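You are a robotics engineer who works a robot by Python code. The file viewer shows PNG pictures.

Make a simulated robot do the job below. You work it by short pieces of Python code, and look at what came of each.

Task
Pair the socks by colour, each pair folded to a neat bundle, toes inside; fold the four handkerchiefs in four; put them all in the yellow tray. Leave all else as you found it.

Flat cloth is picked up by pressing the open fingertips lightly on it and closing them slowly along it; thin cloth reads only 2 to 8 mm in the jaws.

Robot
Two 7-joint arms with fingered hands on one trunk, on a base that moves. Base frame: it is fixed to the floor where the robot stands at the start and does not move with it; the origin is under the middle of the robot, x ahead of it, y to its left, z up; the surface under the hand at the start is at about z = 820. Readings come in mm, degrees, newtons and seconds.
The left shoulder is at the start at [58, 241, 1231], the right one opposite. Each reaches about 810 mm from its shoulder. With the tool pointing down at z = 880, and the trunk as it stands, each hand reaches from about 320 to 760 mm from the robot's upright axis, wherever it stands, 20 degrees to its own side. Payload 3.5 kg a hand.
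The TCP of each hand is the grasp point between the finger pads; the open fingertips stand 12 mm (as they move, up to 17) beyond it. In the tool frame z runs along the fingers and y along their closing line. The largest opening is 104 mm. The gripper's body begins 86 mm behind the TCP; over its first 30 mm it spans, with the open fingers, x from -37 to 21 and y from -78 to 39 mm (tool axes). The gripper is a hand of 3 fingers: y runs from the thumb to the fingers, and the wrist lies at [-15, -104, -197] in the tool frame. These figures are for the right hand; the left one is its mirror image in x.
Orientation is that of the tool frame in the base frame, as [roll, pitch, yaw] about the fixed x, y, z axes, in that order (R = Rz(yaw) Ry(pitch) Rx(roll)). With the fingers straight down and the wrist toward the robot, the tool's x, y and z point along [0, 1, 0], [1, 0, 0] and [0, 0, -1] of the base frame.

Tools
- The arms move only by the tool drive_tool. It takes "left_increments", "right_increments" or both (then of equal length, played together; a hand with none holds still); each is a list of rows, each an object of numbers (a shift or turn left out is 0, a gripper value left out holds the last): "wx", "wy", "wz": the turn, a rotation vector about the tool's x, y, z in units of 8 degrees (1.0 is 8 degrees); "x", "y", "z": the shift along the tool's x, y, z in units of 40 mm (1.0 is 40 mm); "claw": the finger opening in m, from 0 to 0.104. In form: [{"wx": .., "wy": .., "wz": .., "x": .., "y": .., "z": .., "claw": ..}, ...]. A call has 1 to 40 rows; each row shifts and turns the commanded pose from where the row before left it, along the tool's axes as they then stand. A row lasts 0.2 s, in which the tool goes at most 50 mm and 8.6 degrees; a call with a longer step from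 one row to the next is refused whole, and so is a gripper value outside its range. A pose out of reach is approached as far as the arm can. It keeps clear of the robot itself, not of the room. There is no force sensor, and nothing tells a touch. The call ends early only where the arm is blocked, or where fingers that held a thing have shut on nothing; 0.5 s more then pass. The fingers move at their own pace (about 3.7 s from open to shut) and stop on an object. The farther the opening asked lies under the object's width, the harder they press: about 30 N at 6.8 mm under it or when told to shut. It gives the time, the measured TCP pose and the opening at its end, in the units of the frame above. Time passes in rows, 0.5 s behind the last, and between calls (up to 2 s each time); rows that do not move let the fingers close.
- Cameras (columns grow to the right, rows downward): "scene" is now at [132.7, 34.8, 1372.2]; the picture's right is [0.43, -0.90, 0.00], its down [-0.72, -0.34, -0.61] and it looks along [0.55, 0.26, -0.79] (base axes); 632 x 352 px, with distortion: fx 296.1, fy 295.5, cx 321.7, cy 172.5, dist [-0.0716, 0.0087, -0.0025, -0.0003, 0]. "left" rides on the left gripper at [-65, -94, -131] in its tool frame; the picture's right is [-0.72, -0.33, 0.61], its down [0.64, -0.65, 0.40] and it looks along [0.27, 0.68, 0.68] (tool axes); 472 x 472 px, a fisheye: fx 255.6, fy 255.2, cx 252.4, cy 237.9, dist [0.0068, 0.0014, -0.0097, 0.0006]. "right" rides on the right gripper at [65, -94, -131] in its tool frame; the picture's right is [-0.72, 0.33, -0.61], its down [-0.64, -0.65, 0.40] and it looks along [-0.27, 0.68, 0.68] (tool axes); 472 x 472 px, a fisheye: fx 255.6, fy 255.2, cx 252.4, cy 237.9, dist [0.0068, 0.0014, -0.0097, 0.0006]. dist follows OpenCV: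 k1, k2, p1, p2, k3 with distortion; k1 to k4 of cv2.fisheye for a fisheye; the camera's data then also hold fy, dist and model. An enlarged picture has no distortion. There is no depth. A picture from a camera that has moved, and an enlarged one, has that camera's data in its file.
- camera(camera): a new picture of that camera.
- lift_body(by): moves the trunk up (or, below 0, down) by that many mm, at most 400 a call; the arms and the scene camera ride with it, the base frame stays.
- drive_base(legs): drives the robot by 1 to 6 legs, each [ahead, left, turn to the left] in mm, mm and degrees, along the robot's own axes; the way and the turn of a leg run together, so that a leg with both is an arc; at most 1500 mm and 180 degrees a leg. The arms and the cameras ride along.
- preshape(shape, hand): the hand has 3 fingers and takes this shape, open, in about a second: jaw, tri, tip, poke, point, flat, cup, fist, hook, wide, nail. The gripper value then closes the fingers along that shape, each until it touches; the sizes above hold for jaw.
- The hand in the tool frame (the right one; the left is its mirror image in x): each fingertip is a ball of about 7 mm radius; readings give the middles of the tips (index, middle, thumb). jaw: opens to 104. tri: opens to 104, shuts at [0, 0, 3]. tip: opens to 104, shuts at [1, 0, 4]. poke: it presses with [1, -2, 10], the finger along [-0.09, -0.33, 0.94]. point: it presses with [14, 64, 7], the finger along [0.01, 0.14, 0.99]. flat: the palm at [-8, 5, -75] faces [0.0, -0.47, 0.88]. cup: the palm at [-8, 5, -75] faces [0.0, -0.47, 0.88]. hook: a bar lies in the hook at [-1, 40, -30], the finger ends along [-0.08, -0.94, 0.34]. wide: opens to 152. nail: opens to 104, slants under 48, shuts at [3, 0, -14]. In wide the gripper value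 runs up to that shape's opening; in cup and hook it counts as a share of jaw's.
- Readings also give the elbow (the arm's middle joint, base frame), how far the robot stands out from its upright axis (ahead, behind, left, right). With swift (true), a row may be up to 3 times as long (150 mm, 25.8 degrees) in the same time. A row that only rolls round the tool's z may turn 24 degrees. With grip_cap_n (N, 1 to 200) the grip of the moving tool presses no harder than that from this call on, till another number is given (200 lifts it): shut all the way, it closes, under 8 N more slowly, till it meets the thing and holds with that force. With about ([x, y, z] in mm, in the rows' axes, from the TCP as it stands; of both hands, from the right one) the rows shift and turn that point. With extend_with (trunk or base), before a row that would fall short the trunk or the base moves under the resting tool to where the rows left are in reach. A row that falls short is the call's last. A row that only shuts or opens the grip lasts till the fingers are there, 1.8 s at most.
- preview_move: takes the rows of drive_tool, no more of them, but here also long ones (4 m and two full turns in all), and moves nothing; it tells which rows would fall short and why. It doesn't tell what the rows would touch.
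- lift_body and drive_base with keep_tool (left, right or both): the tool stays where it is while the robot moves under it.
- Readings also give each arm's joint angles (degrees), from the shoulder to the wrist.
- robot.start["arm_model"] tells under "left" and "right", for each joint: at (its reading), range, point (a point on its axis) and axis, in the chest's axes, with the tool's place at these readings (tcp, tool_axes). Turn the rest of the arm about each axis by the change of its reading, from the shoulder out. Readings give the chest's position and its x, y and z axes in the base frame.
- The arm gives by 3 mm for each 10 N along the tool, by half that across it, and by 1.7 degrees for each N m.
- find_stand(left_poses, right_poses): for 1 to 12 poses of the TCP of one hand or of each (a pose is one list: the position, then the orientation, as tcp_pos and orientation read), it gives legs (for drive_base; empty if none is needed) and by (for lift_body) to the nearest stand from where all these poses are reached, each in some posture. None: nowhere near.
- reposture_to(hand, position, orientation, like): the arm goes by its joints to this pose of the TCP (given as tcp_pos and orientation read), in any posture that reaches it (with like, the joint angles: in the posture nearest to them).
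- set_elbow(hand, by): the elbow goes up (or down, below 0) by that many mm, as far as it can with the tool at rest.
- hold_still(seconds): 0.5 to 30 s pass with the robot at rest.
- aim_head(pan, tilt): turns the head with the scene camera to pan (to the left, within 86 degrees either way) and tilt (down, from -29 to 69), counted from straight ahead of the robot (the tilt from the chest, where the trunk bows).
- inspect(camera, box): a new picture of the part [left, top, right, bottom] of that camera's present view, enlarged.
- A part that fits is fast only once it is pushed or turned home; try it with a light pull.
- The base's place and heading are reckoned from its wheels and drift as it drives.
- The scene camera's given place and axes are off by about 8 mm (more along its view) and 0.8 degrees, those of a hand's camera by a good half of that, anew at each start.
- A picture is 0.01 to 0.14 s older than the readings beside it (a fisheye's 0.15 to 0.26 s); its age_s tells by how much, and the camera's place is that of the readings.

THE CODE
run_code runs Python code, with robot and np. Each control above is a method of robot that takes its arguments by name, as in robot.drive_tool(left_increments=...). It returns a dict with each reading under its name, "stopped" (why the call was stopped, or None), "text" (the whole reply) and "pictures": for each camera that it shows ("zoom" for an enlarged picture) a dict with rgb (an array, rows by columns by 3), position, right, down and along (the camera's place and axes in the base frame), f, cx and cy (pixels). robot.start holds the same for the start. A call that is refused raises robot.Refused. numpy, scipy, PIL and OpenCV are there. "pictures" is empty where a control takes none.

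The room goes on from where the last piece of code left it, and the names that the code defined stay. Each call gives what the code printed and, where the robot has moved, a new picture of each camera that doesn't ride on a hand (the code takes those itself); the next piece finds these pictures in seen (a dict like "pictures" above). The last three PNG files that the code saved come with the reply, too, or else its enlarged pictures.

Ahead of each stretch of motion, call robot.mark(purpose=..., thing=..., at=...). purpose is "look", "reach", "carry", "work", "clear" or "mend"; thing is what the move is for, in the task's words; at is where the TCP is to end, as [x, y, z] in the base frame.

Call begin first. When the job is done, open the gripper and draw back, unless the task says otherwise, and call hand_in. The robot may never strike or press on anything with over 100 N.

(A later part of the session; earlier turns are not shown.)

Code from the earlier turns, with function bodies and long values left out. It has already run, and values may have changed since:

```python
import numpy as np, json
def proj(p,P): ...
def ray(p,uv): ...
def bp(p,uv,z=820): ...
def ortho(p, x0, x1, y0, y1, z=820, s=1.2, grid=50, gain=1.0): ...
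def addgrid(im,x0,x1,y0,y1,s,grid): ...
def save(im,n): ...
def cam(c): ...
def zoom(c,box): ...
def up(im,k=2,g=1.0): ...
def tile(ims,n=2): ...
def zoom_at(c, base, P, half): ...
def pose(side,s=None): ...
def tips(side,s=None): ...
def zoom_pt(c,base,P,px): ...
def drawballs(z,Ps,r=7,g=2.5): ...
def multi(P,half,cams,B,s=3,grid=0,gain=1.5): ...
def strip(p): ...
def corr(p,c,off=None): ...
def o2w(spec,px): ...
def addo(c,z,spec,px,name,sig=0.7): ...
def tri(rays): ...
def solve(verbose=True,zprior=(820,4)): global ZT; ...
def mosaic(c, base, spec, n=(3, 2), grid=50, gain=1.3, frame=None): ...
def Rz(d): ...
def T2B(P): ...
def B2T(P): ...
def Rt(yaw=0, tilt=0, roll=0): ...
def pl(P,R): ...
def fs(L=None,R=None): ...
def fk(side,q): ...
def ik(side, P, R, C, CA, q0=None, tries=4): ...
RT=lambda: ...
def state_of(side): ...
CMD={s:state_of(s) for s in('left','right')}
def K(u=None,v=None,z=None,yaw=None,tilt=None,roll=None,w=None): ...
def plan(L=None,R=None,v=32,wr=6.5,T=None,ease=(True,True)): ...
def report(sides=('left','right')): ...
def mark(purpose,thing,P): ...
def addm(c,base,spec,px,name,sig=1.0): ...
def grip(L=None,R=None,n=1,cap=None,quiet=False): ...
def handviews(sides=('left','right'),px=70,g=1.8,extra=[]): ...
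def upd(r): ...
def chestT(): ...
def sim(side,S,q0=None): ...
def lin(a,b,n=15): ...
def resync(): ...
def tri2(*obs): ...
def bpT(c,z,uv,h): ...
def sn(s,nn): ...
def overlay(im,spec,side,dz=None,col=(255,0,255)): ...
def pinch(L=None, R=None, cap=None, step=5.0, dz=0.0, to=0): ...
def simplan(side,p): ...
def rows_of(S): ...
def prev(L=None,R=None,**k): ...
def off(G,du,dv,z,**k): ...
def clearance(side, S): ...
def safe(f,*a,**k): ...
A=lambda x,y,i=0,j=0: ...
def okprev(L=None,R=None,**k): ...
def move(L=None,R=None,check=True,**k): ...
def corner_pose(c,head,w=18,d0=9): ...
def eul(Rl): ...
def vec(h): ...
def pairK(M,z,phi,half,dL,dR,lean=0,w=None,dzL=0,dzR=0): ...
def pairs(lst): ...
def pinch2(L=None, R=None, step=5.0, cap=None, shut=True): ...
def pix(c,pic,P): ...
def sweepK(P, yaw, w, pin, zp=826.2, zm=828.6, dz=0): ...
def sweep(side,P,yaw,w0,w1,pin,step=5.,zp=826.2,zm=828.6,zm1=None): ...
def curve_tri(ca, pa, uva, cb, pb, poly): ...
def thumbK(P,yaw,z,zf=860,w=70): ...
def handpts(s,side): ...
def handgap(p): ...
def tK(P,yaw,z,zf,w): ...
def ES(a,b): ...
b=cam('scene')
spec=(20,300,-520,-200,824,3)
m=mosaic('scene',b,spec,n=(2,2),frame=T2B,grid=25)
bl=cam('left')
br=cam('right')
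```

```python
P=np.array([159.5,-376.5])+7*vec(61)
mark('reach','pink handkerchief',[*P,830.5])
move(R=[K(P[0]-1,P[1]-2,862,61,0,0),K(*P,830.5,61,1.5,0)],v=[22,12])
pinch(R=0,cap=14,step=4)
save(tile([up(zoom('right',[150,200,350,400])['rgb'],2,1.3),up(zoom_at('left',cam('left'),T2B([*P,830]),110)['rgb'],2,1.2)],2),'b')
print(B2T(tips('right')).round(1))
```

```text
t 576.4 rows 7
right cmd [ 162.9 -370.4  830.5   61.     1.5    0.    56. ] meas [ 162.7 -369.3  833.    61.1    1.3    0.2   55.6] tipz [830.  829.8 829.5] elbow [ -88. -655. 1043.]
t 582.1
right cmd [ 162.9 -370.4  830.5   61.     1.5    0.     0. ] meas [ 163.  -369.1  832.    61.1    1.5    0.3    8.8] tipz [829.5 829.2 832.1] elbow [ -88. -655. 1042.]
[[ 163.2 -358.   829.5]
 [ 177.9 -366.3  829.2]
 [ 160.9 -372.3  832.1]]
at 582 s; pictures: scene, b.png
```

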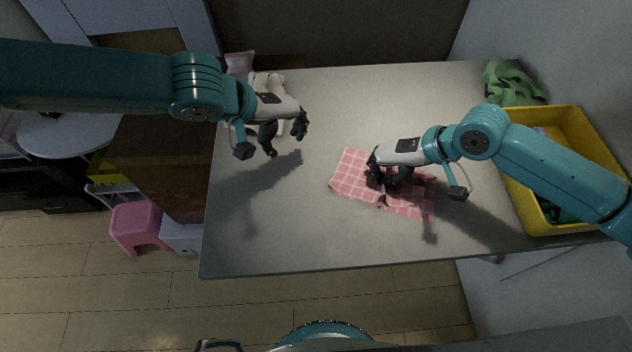

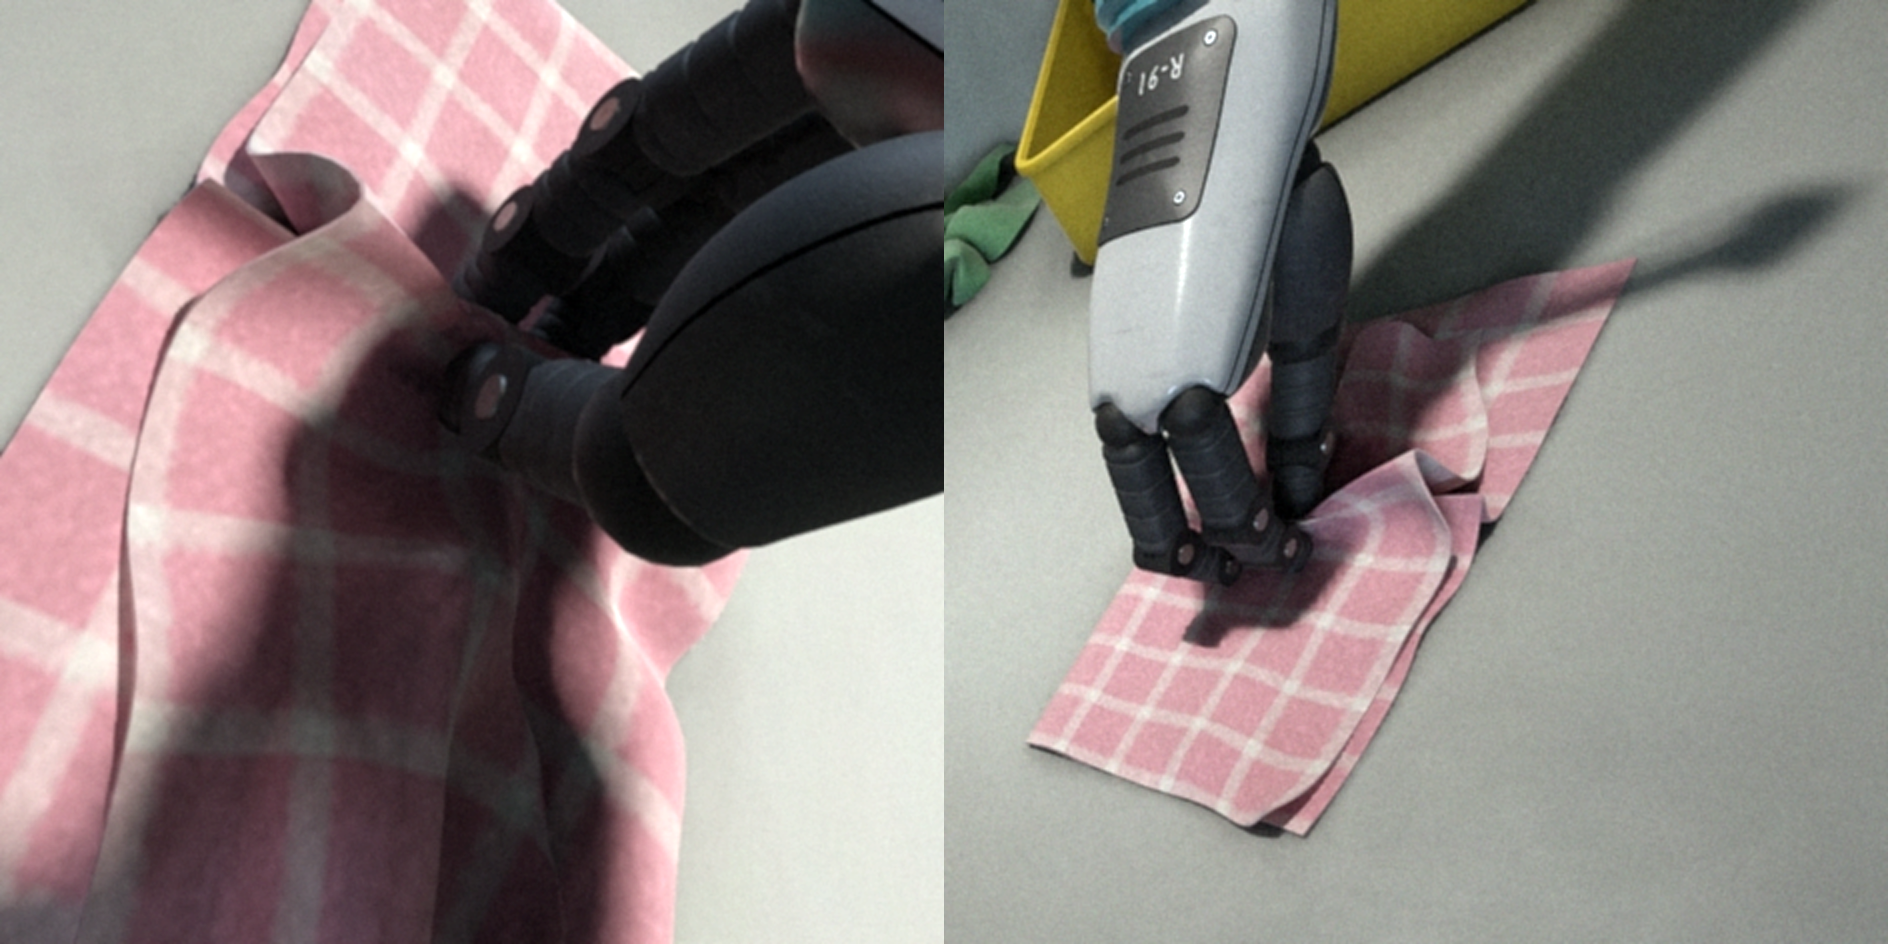

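```python
mark('work','pink handkerchief',[175,-380,955])
move(R=[K(164,-371,860,61,1,0),K(168,-374,900,58,0,0)],v=[9,16])
save(tile([up(cam('right')['rgb'],2,1.3),up(zoom_at('left',cam('left'),T2B([165,-372,855]),110)['rgb'],2,1.2)],2),'b')
```

```text
t 584.3 rows 8
right cmd [ 168. -374.  900.   58.    0.    0.    0.] meas [ 168.4 -372.9  900.2   58.    -0.1    0.1    8.6] tipz [897.4 897.2 899.8] elbow [ -71. -665. 1067.]
at 584 s; pictures: scene, b.png
```

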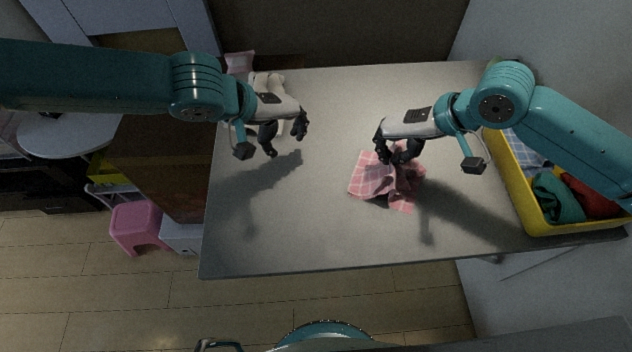

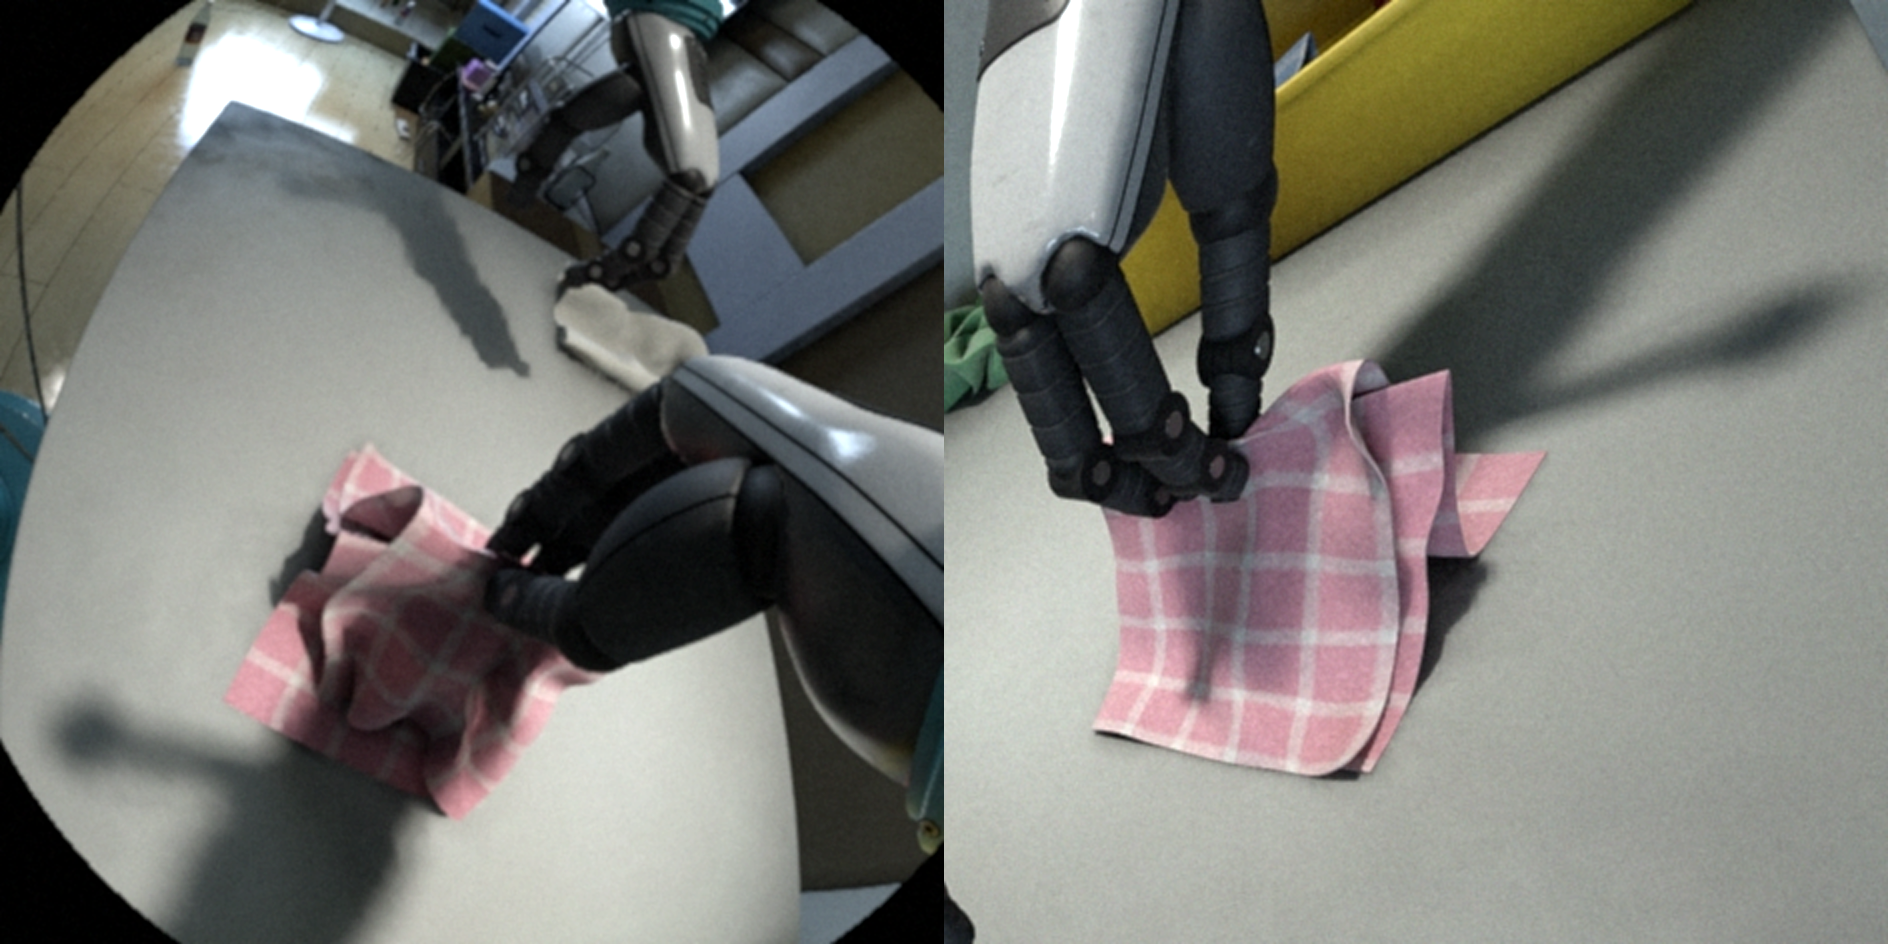

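```python
mark('carry','pink handkerchief',[215,-470,975])
move(R=[K(176,-382,950,48,0,0),K(205,-450,972,10,0,0)],v=[18,25],wr=6)
b=cam('scene')
save(tile([up(cam('right')['rgb'],2,1.3),up(zoom_at('left',cam('left'),T2B([205,-450,915]),110)['rgb'],2,1.2)],2),'b')
save(up(zoom_at('scene',b,T2B([205,-450,920]),110)['rgb'],2,1.4),'a')
```

```text
t 587.0 rows 11
right cmd [ 205. -450.  972.   10.    0.    0.    0.] meas [ 205.5 -449.2  972.3   10.1   -0.3    0.1    8.6] tipz [969.5 969.2 971.9] elbow [ -73. -680. 1086.]
at 587 s; pictures: scene, b.png, a.png
```

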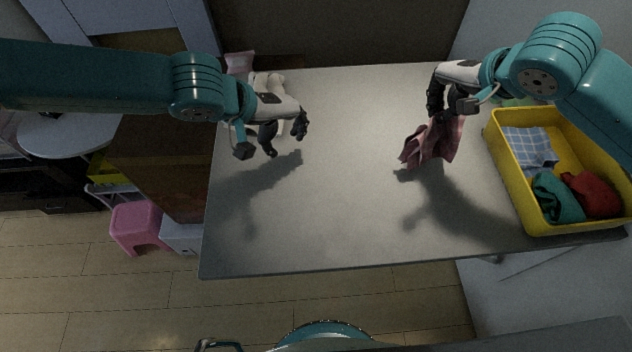

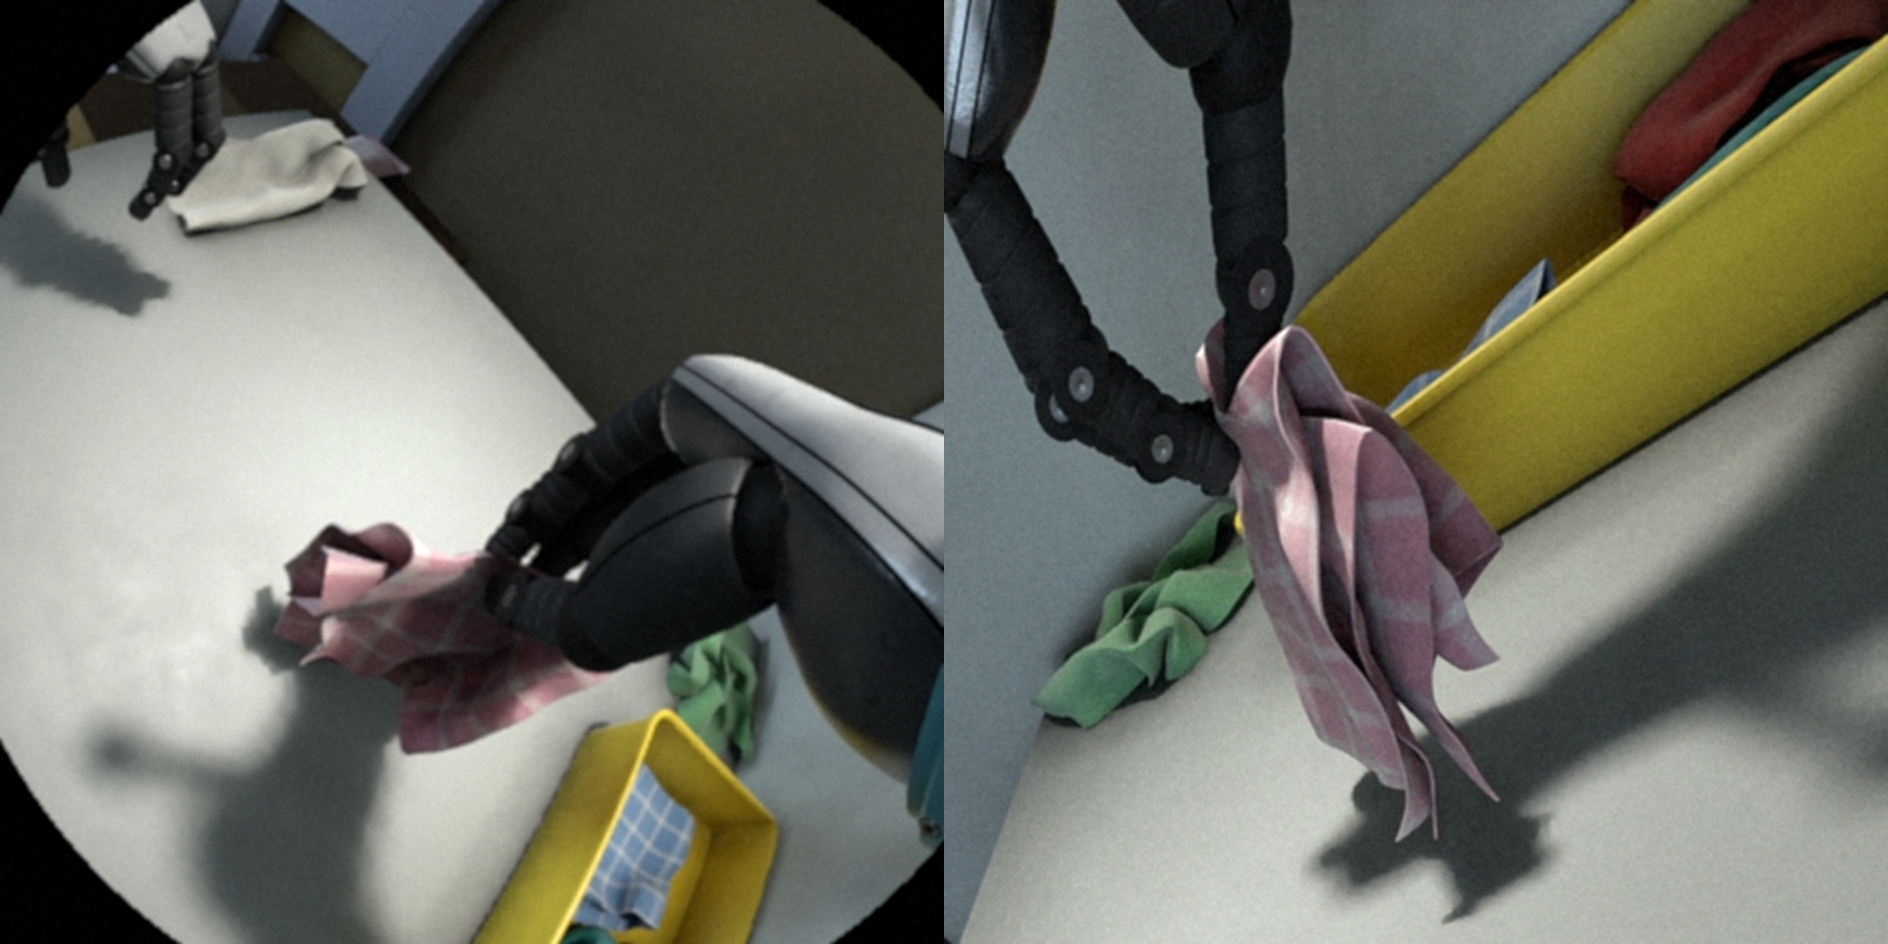

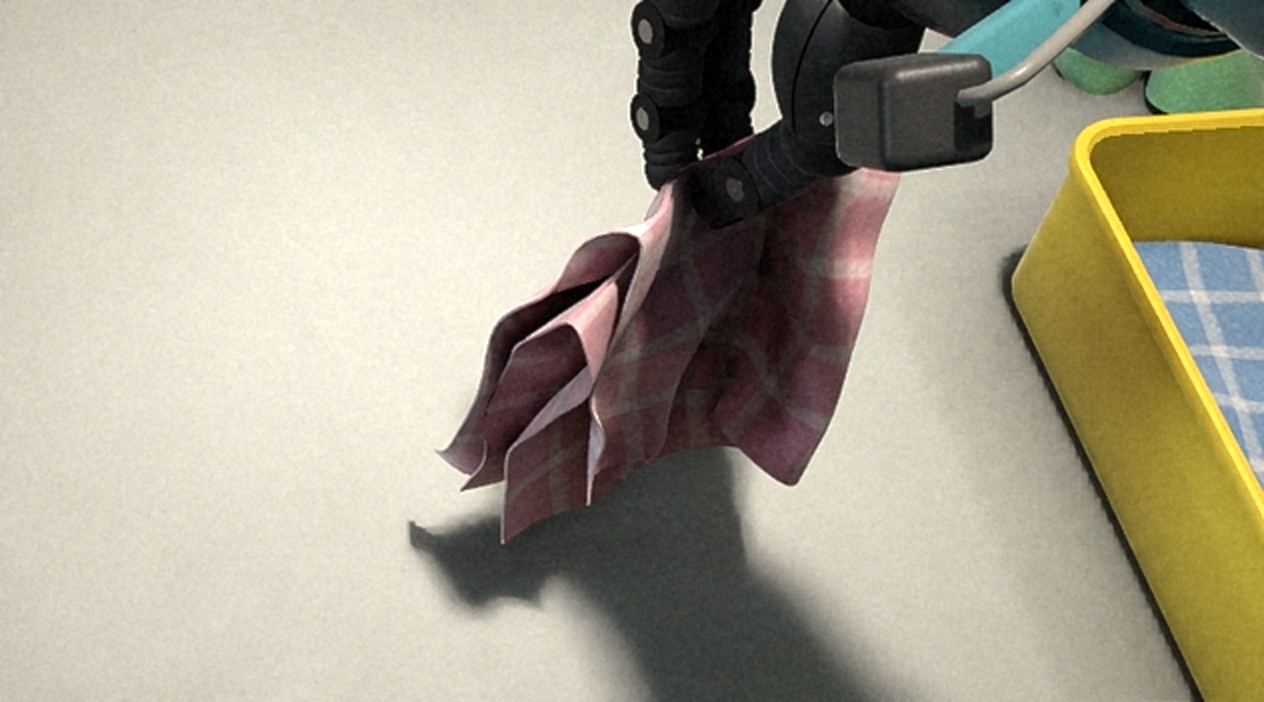

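```python
zl=zoom_at('left',cam('left'),T2B([205,-450,915]),110);zs=zoom_at('scene',b,T2B([205,-450,920]),110)
for n,a,c in[('A',(1397,840),(437,452)),('B',(1437,838),(462,490)),('C',(1498,800),(503,543)),('D',(1498,660),(588,503)),('E',(1500,545),(795,485))]:
    print(n,tri2(('left',zl,((a[0]-944)/2,a[1]/2)),('scene',zs,(c[0]/2,c[1]/2))))
spec=(0,320,-870,-590,830,3)
save(mosaic('scene',b,spec,n=(2,2),frame=T2B,grid=25,gain=1.5),'a')
```

```text
A (array([ 201.8, -397.5,  857.4]), np.float64(0.2))
B (array([ 193.6, -406.2,  845.5]), np.float64(0.4))
C (array([ 174.2, -415.6,  843.1]), np.float64(0.2))
D (array([ 164.1, -430.2,  879.8]), np.float64(0.2))
E (array([ 166. , -494.5,  878.6]), np.float64(0.2))
at 587 s; pictures: a.png
```

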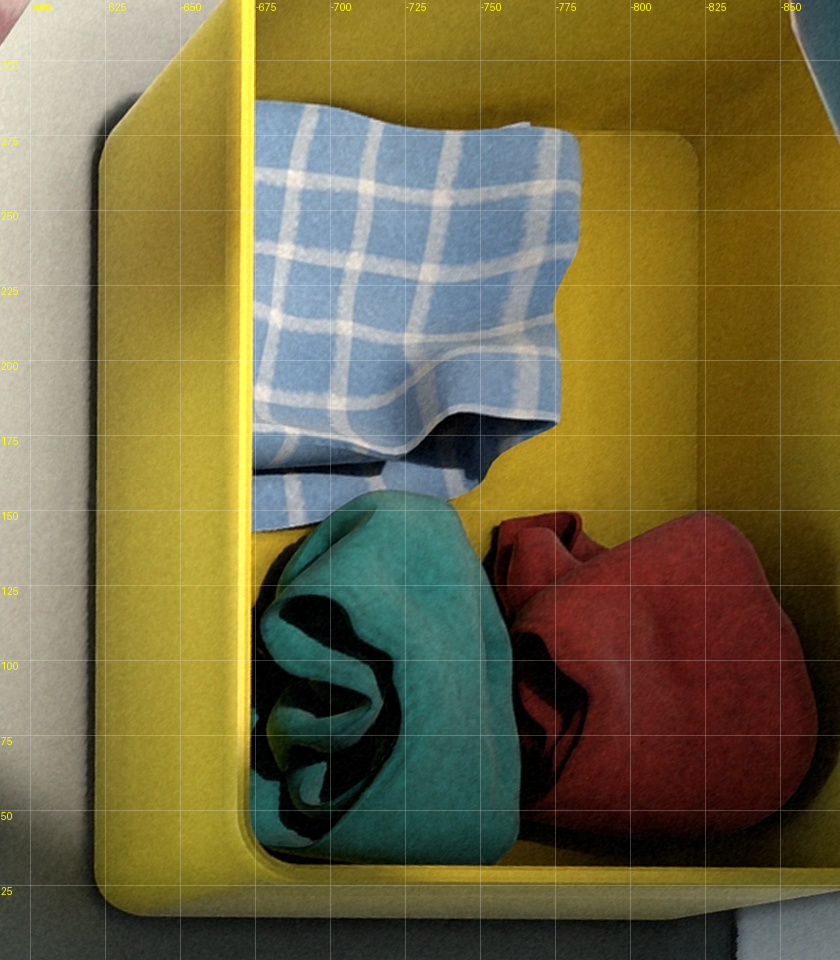

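```python
print(Rt(0,0,10)[:,0])
sg=np.sign(Rt(0,0,10)[2,0])
kf=[K(214,-520,980,-35,-8,3*sg),K(215,-600,978,-82,-20,6*sg),K(215,-668,962,-90,-25,6*sg),K(215,-714,928,-90,-25,5*sg),K(215,-750,893,-90,-20,3*sg)]
prev(R=kf,wr=7.5,v=20);print(clearance('right',plan(R=kf)['right'][1]))
kf2=kf+[K(214,-778,858,-88,-6,0)]
prev(R=kf2,wr=7.5,v=20);print(clearance('right',plan(R=kf2)['right'][1]))
```

```text
[0.   0.98 0.17]
25 rows ['every row is in reach']
right max err 0.5 elbow v min -706.0 end [ -90. -700. 1106.] q [ 42.  57. -28.  75.  45. -92.  92.]
-827
27 rows ['every row is in reach']
right max err 0.5 elbow v min -705.0 end [ -82. -690. 1094.] q [ 42.  55. -36.  72.  31. -88.  93.]
-840
at 587 s; pictures: scene
```

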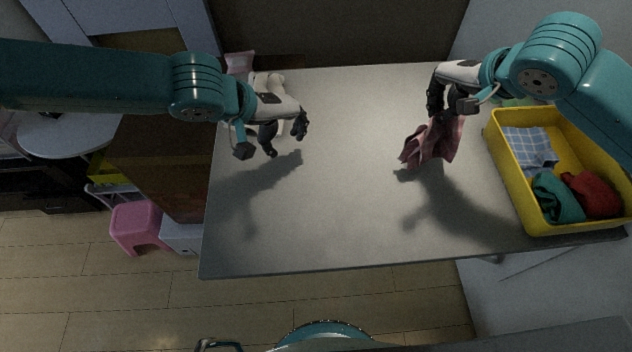

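```python
mark('carry','pink handkerchief',[214,-775,858])
move(R=kf[:4],wr=7.5,v=20)
b=cam('scene')
save(tile([up(cam('right')['rgb'],2,1.3),up(zoom_at('left',cam('left'),T2B([215,-690,890]),130)['rgb'],2,1.3)],2),'b')
save(up(zoom_at('scene',b,T2B([215,-700,870]),130)['rgb'],2,1.5),'a')
```

```text
t 592.1 rows 22
right cmd [ 215. -714.  928.  -90.  -25.    5.    0.] meas [ 215.7 -713.7  927.8  -89.7  -24.7    5.1    8.6] tipz [921.1 921.2 929.1] elbow [ -96. -719. 1143.]
at 592 s; pictures: scene, b.png, a.png
```

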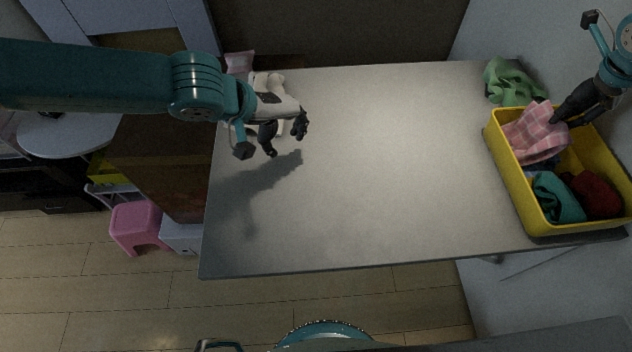

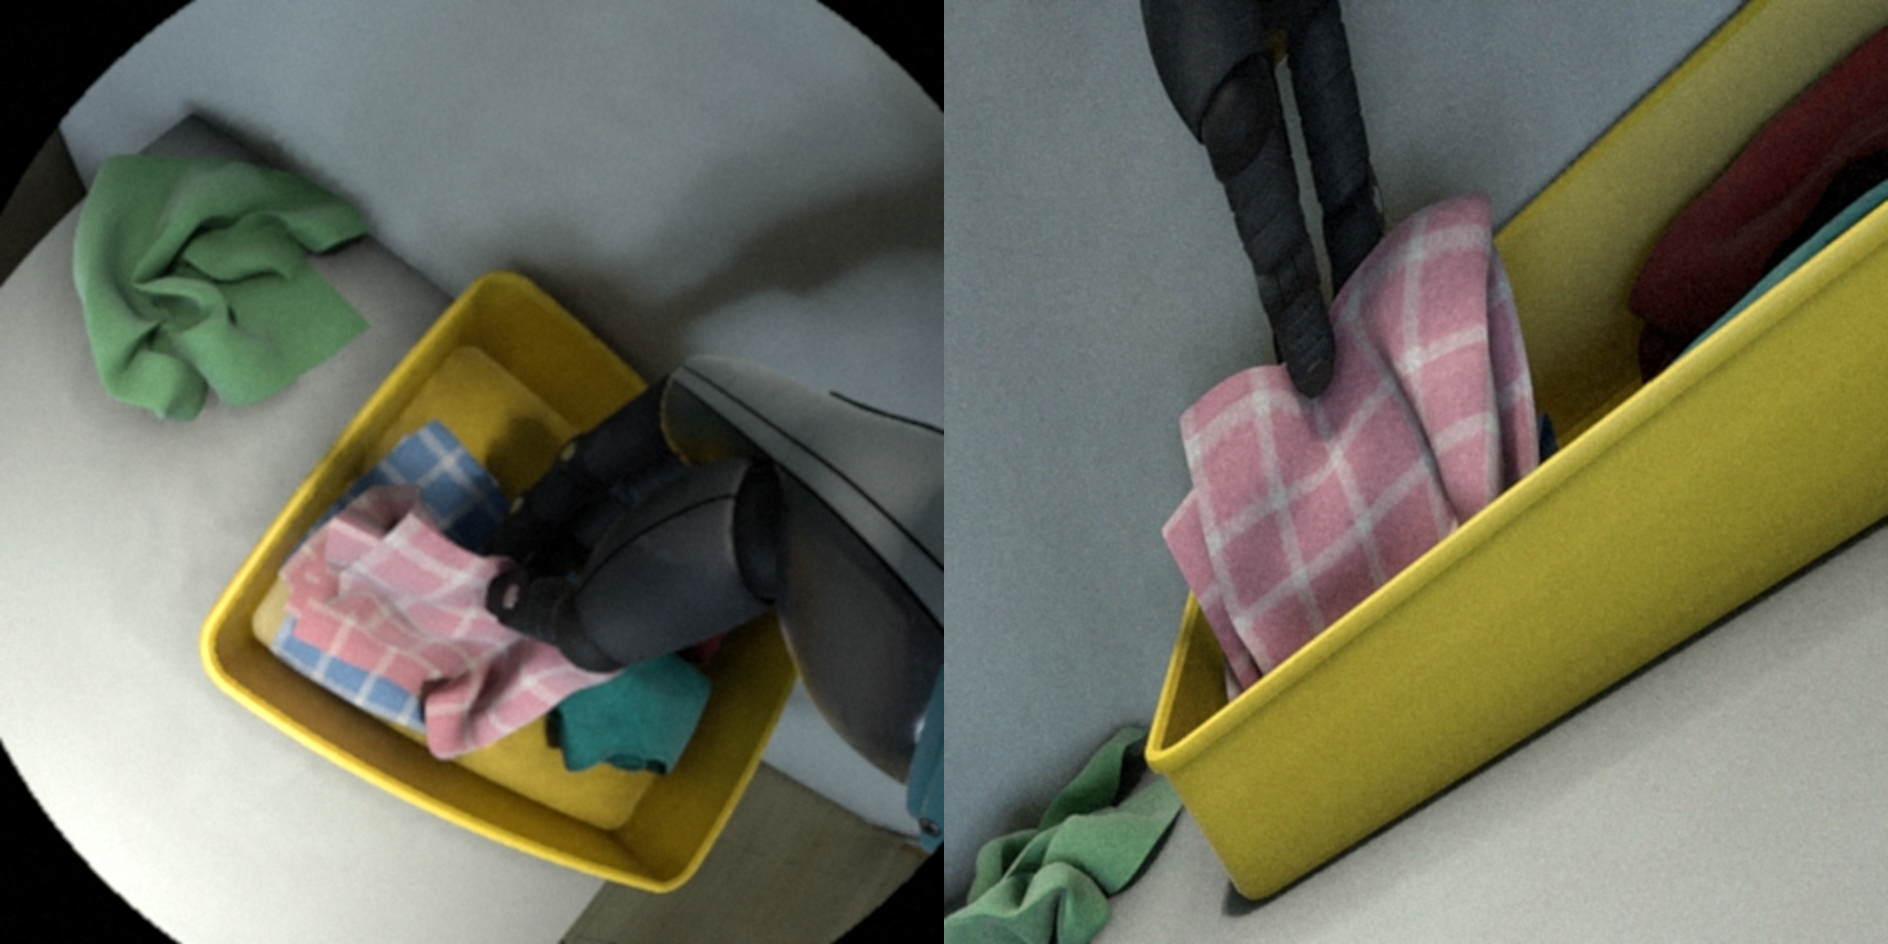

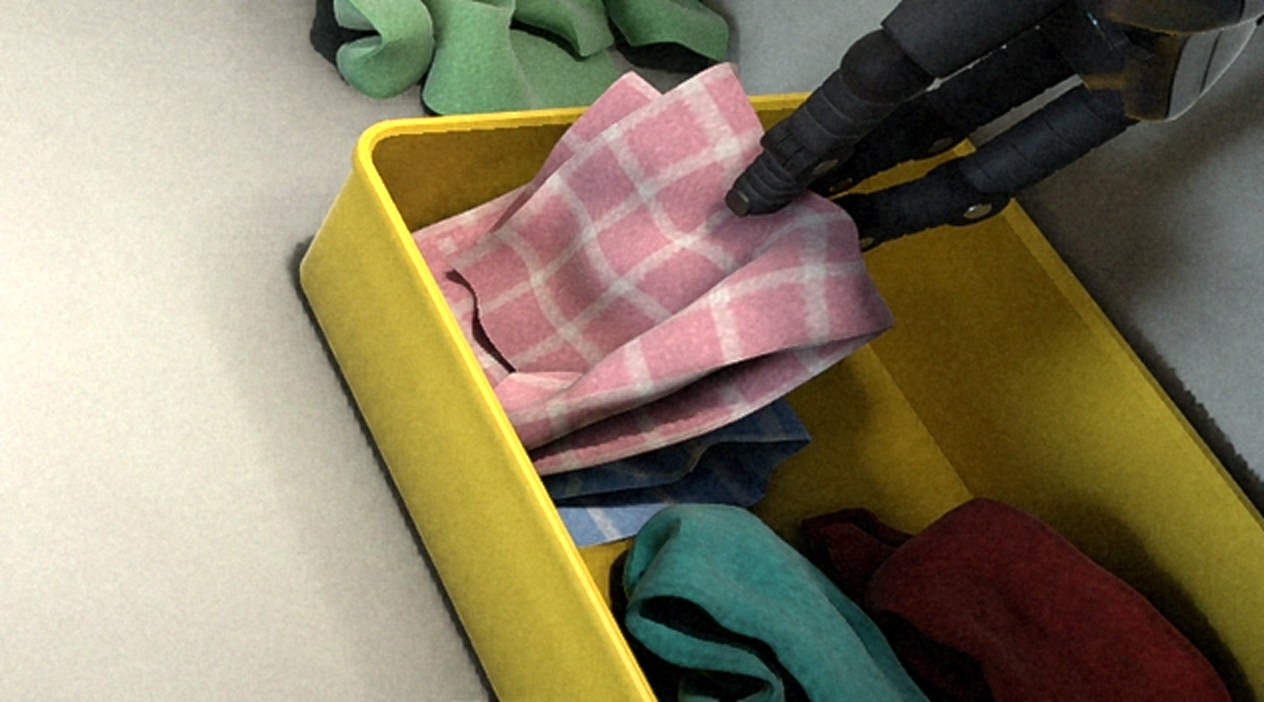

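```python
brG=cam('right');zG1=zoom('right',[25,60,195,230])
specG=(300,570,-870,-640,824,3.5)
mG=mosaic('right',brG,specG,n=(2,2),frame=T2B,grid=25,gain=1.5)
move(R=[K(215,-748,895,-90,-22,3),K(214,-769,860,-88,-10,0)],wr=7.5,v=16)
print(clearance('right',[CMD['right'][:6]]))
b=cam('scene')
save(mG,'c')
save(tile([up(zoom('right',[110,160,370,420])['rgb'],2,1.5),up(zoom_at('scene',b,T2B([215,-730,850]),100)['rgb'][:,80:552],2,1.6)],2),'b')
```

```text
t 594.1 rows 7
right cmd [ 214. -769.  860.  -88.  -10.    0.    0.] meas [ 214.8 -768.1  860.7  -87.9   -9.7    0.1    8.6] tipz [855.5 857.4 861. ] elbow [ -79. -701. 1119.]
-835
at 596 s; pictures: scene, c.png, b.png
```

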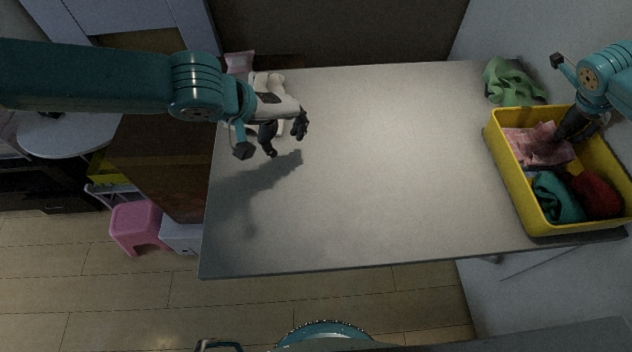

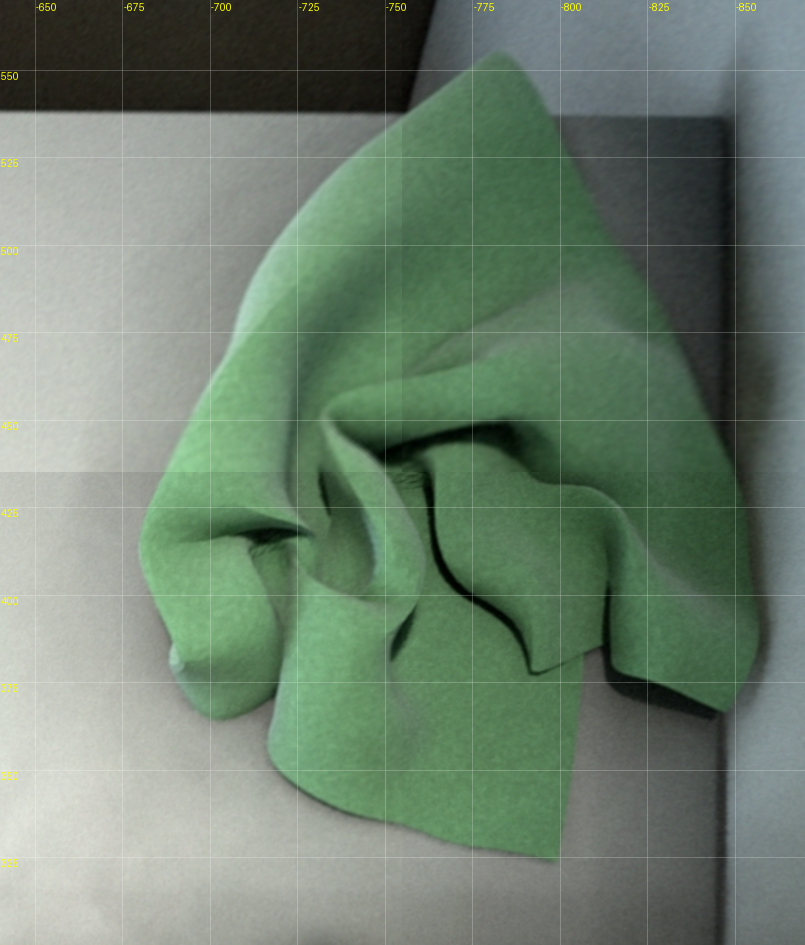

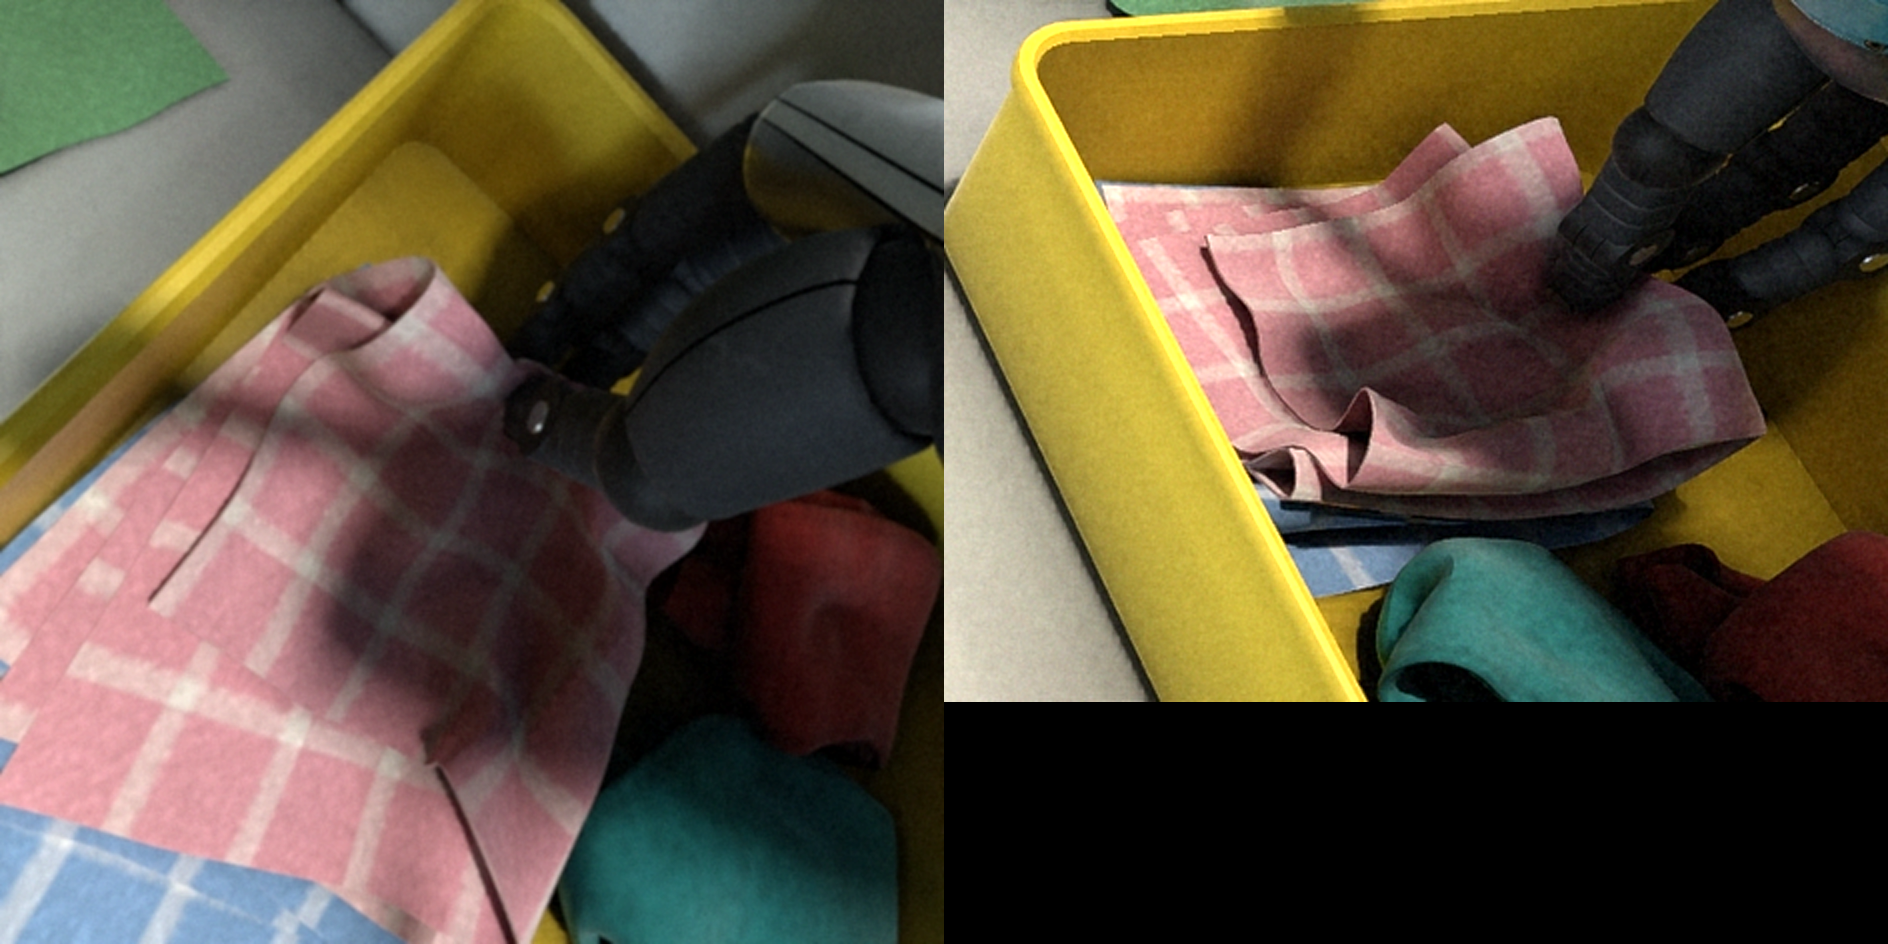

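```python
mark('clear','pink handkerchief',[214,-745,845])
move(R=[K(214,-771,846,-88,-3,0)],v=8)
pinch2(R=(1,48),step=5)
b=cam('scene')
save(tile([up(zoom('right',[110,160,370,420])['rgb'],2,1.5),up(zoom_at('scene',b,T2B([215,-730,850]),100)['rgb'][:,80:552],2,1.6)],2),'b')
```

```text
t 596.6 rows 4
right cmd [ 214. -771.  846.  -88.   -3.    0.    0.] meas [ 215.4 -770.4  846.8  -87.9   -2.9   -0.2    8.6] tipz [842.5 844.8 846.6] elbow [ -75. -695. 1109.]
t 599.1
right cmd [ 213.2 -747.   846.   -88.    -3.     0.    48. ] meas [ 214.3 -746.7  846.8  -87.9   -2.9   -0.2   45.2] tipz [841.  840.7 844.8] elbow [ -74. -693. 1109.]
at 599 s; pictures: scene, b.png
```

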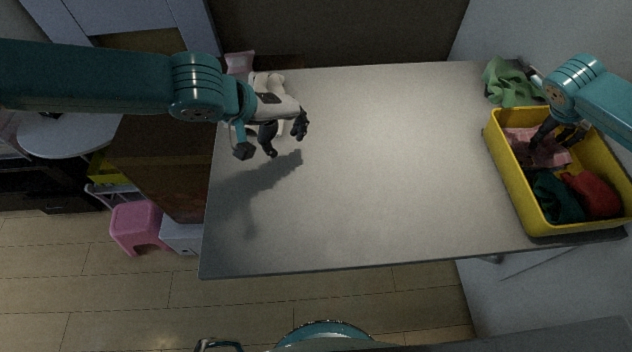

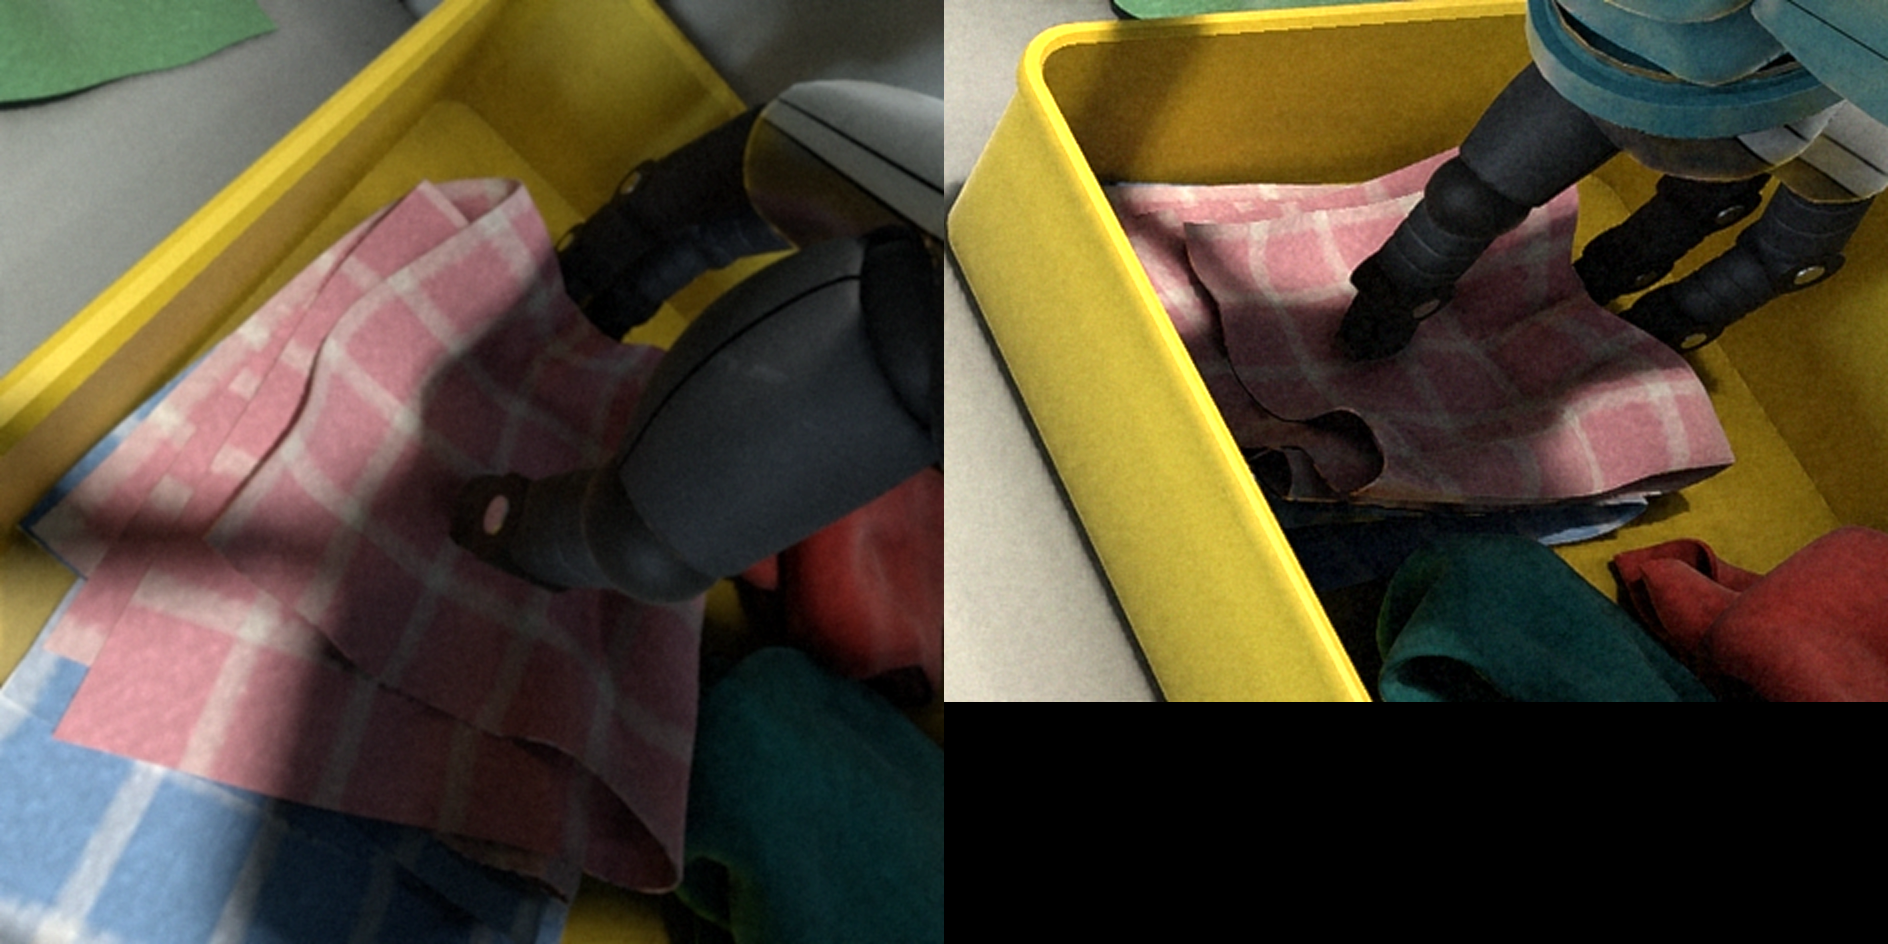

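```python
mark('clear','pink handkerchief',[225,-715,945])
move(R=[K(213,-742,878,-88,-3,0),K(228,-712,945,-80,-3,0,44)],v=[14,24])
b=cam('scene');br=cam('right')
spec=(120,310,-850,-610,836,4)
save(tile([mosaic('right',br,spec,n=(2,1),frame=T2B,grid=25,gain=1.5),mosaic('scene',b,spec,n=(1,1),frame=T2B,grid=25,gain=1.6)],2),'a')
save(mosaic('right',br,specG,n=(2,2),frame=T2B,grid=25,gain=1.5),'b')
```

```text
t 600.9 rows 7
right cmd [ 228. -712.  945.  -80.   -3.    0.   44.] meas [ 229.2 -711.4  946.1  -79.9   -2.7   -0.1   43.6] tipz [940.2 940.6 944.6] elbow [ -69. -703. 1137.]
at 601 s; pictures: scene, a.png, b.png
```

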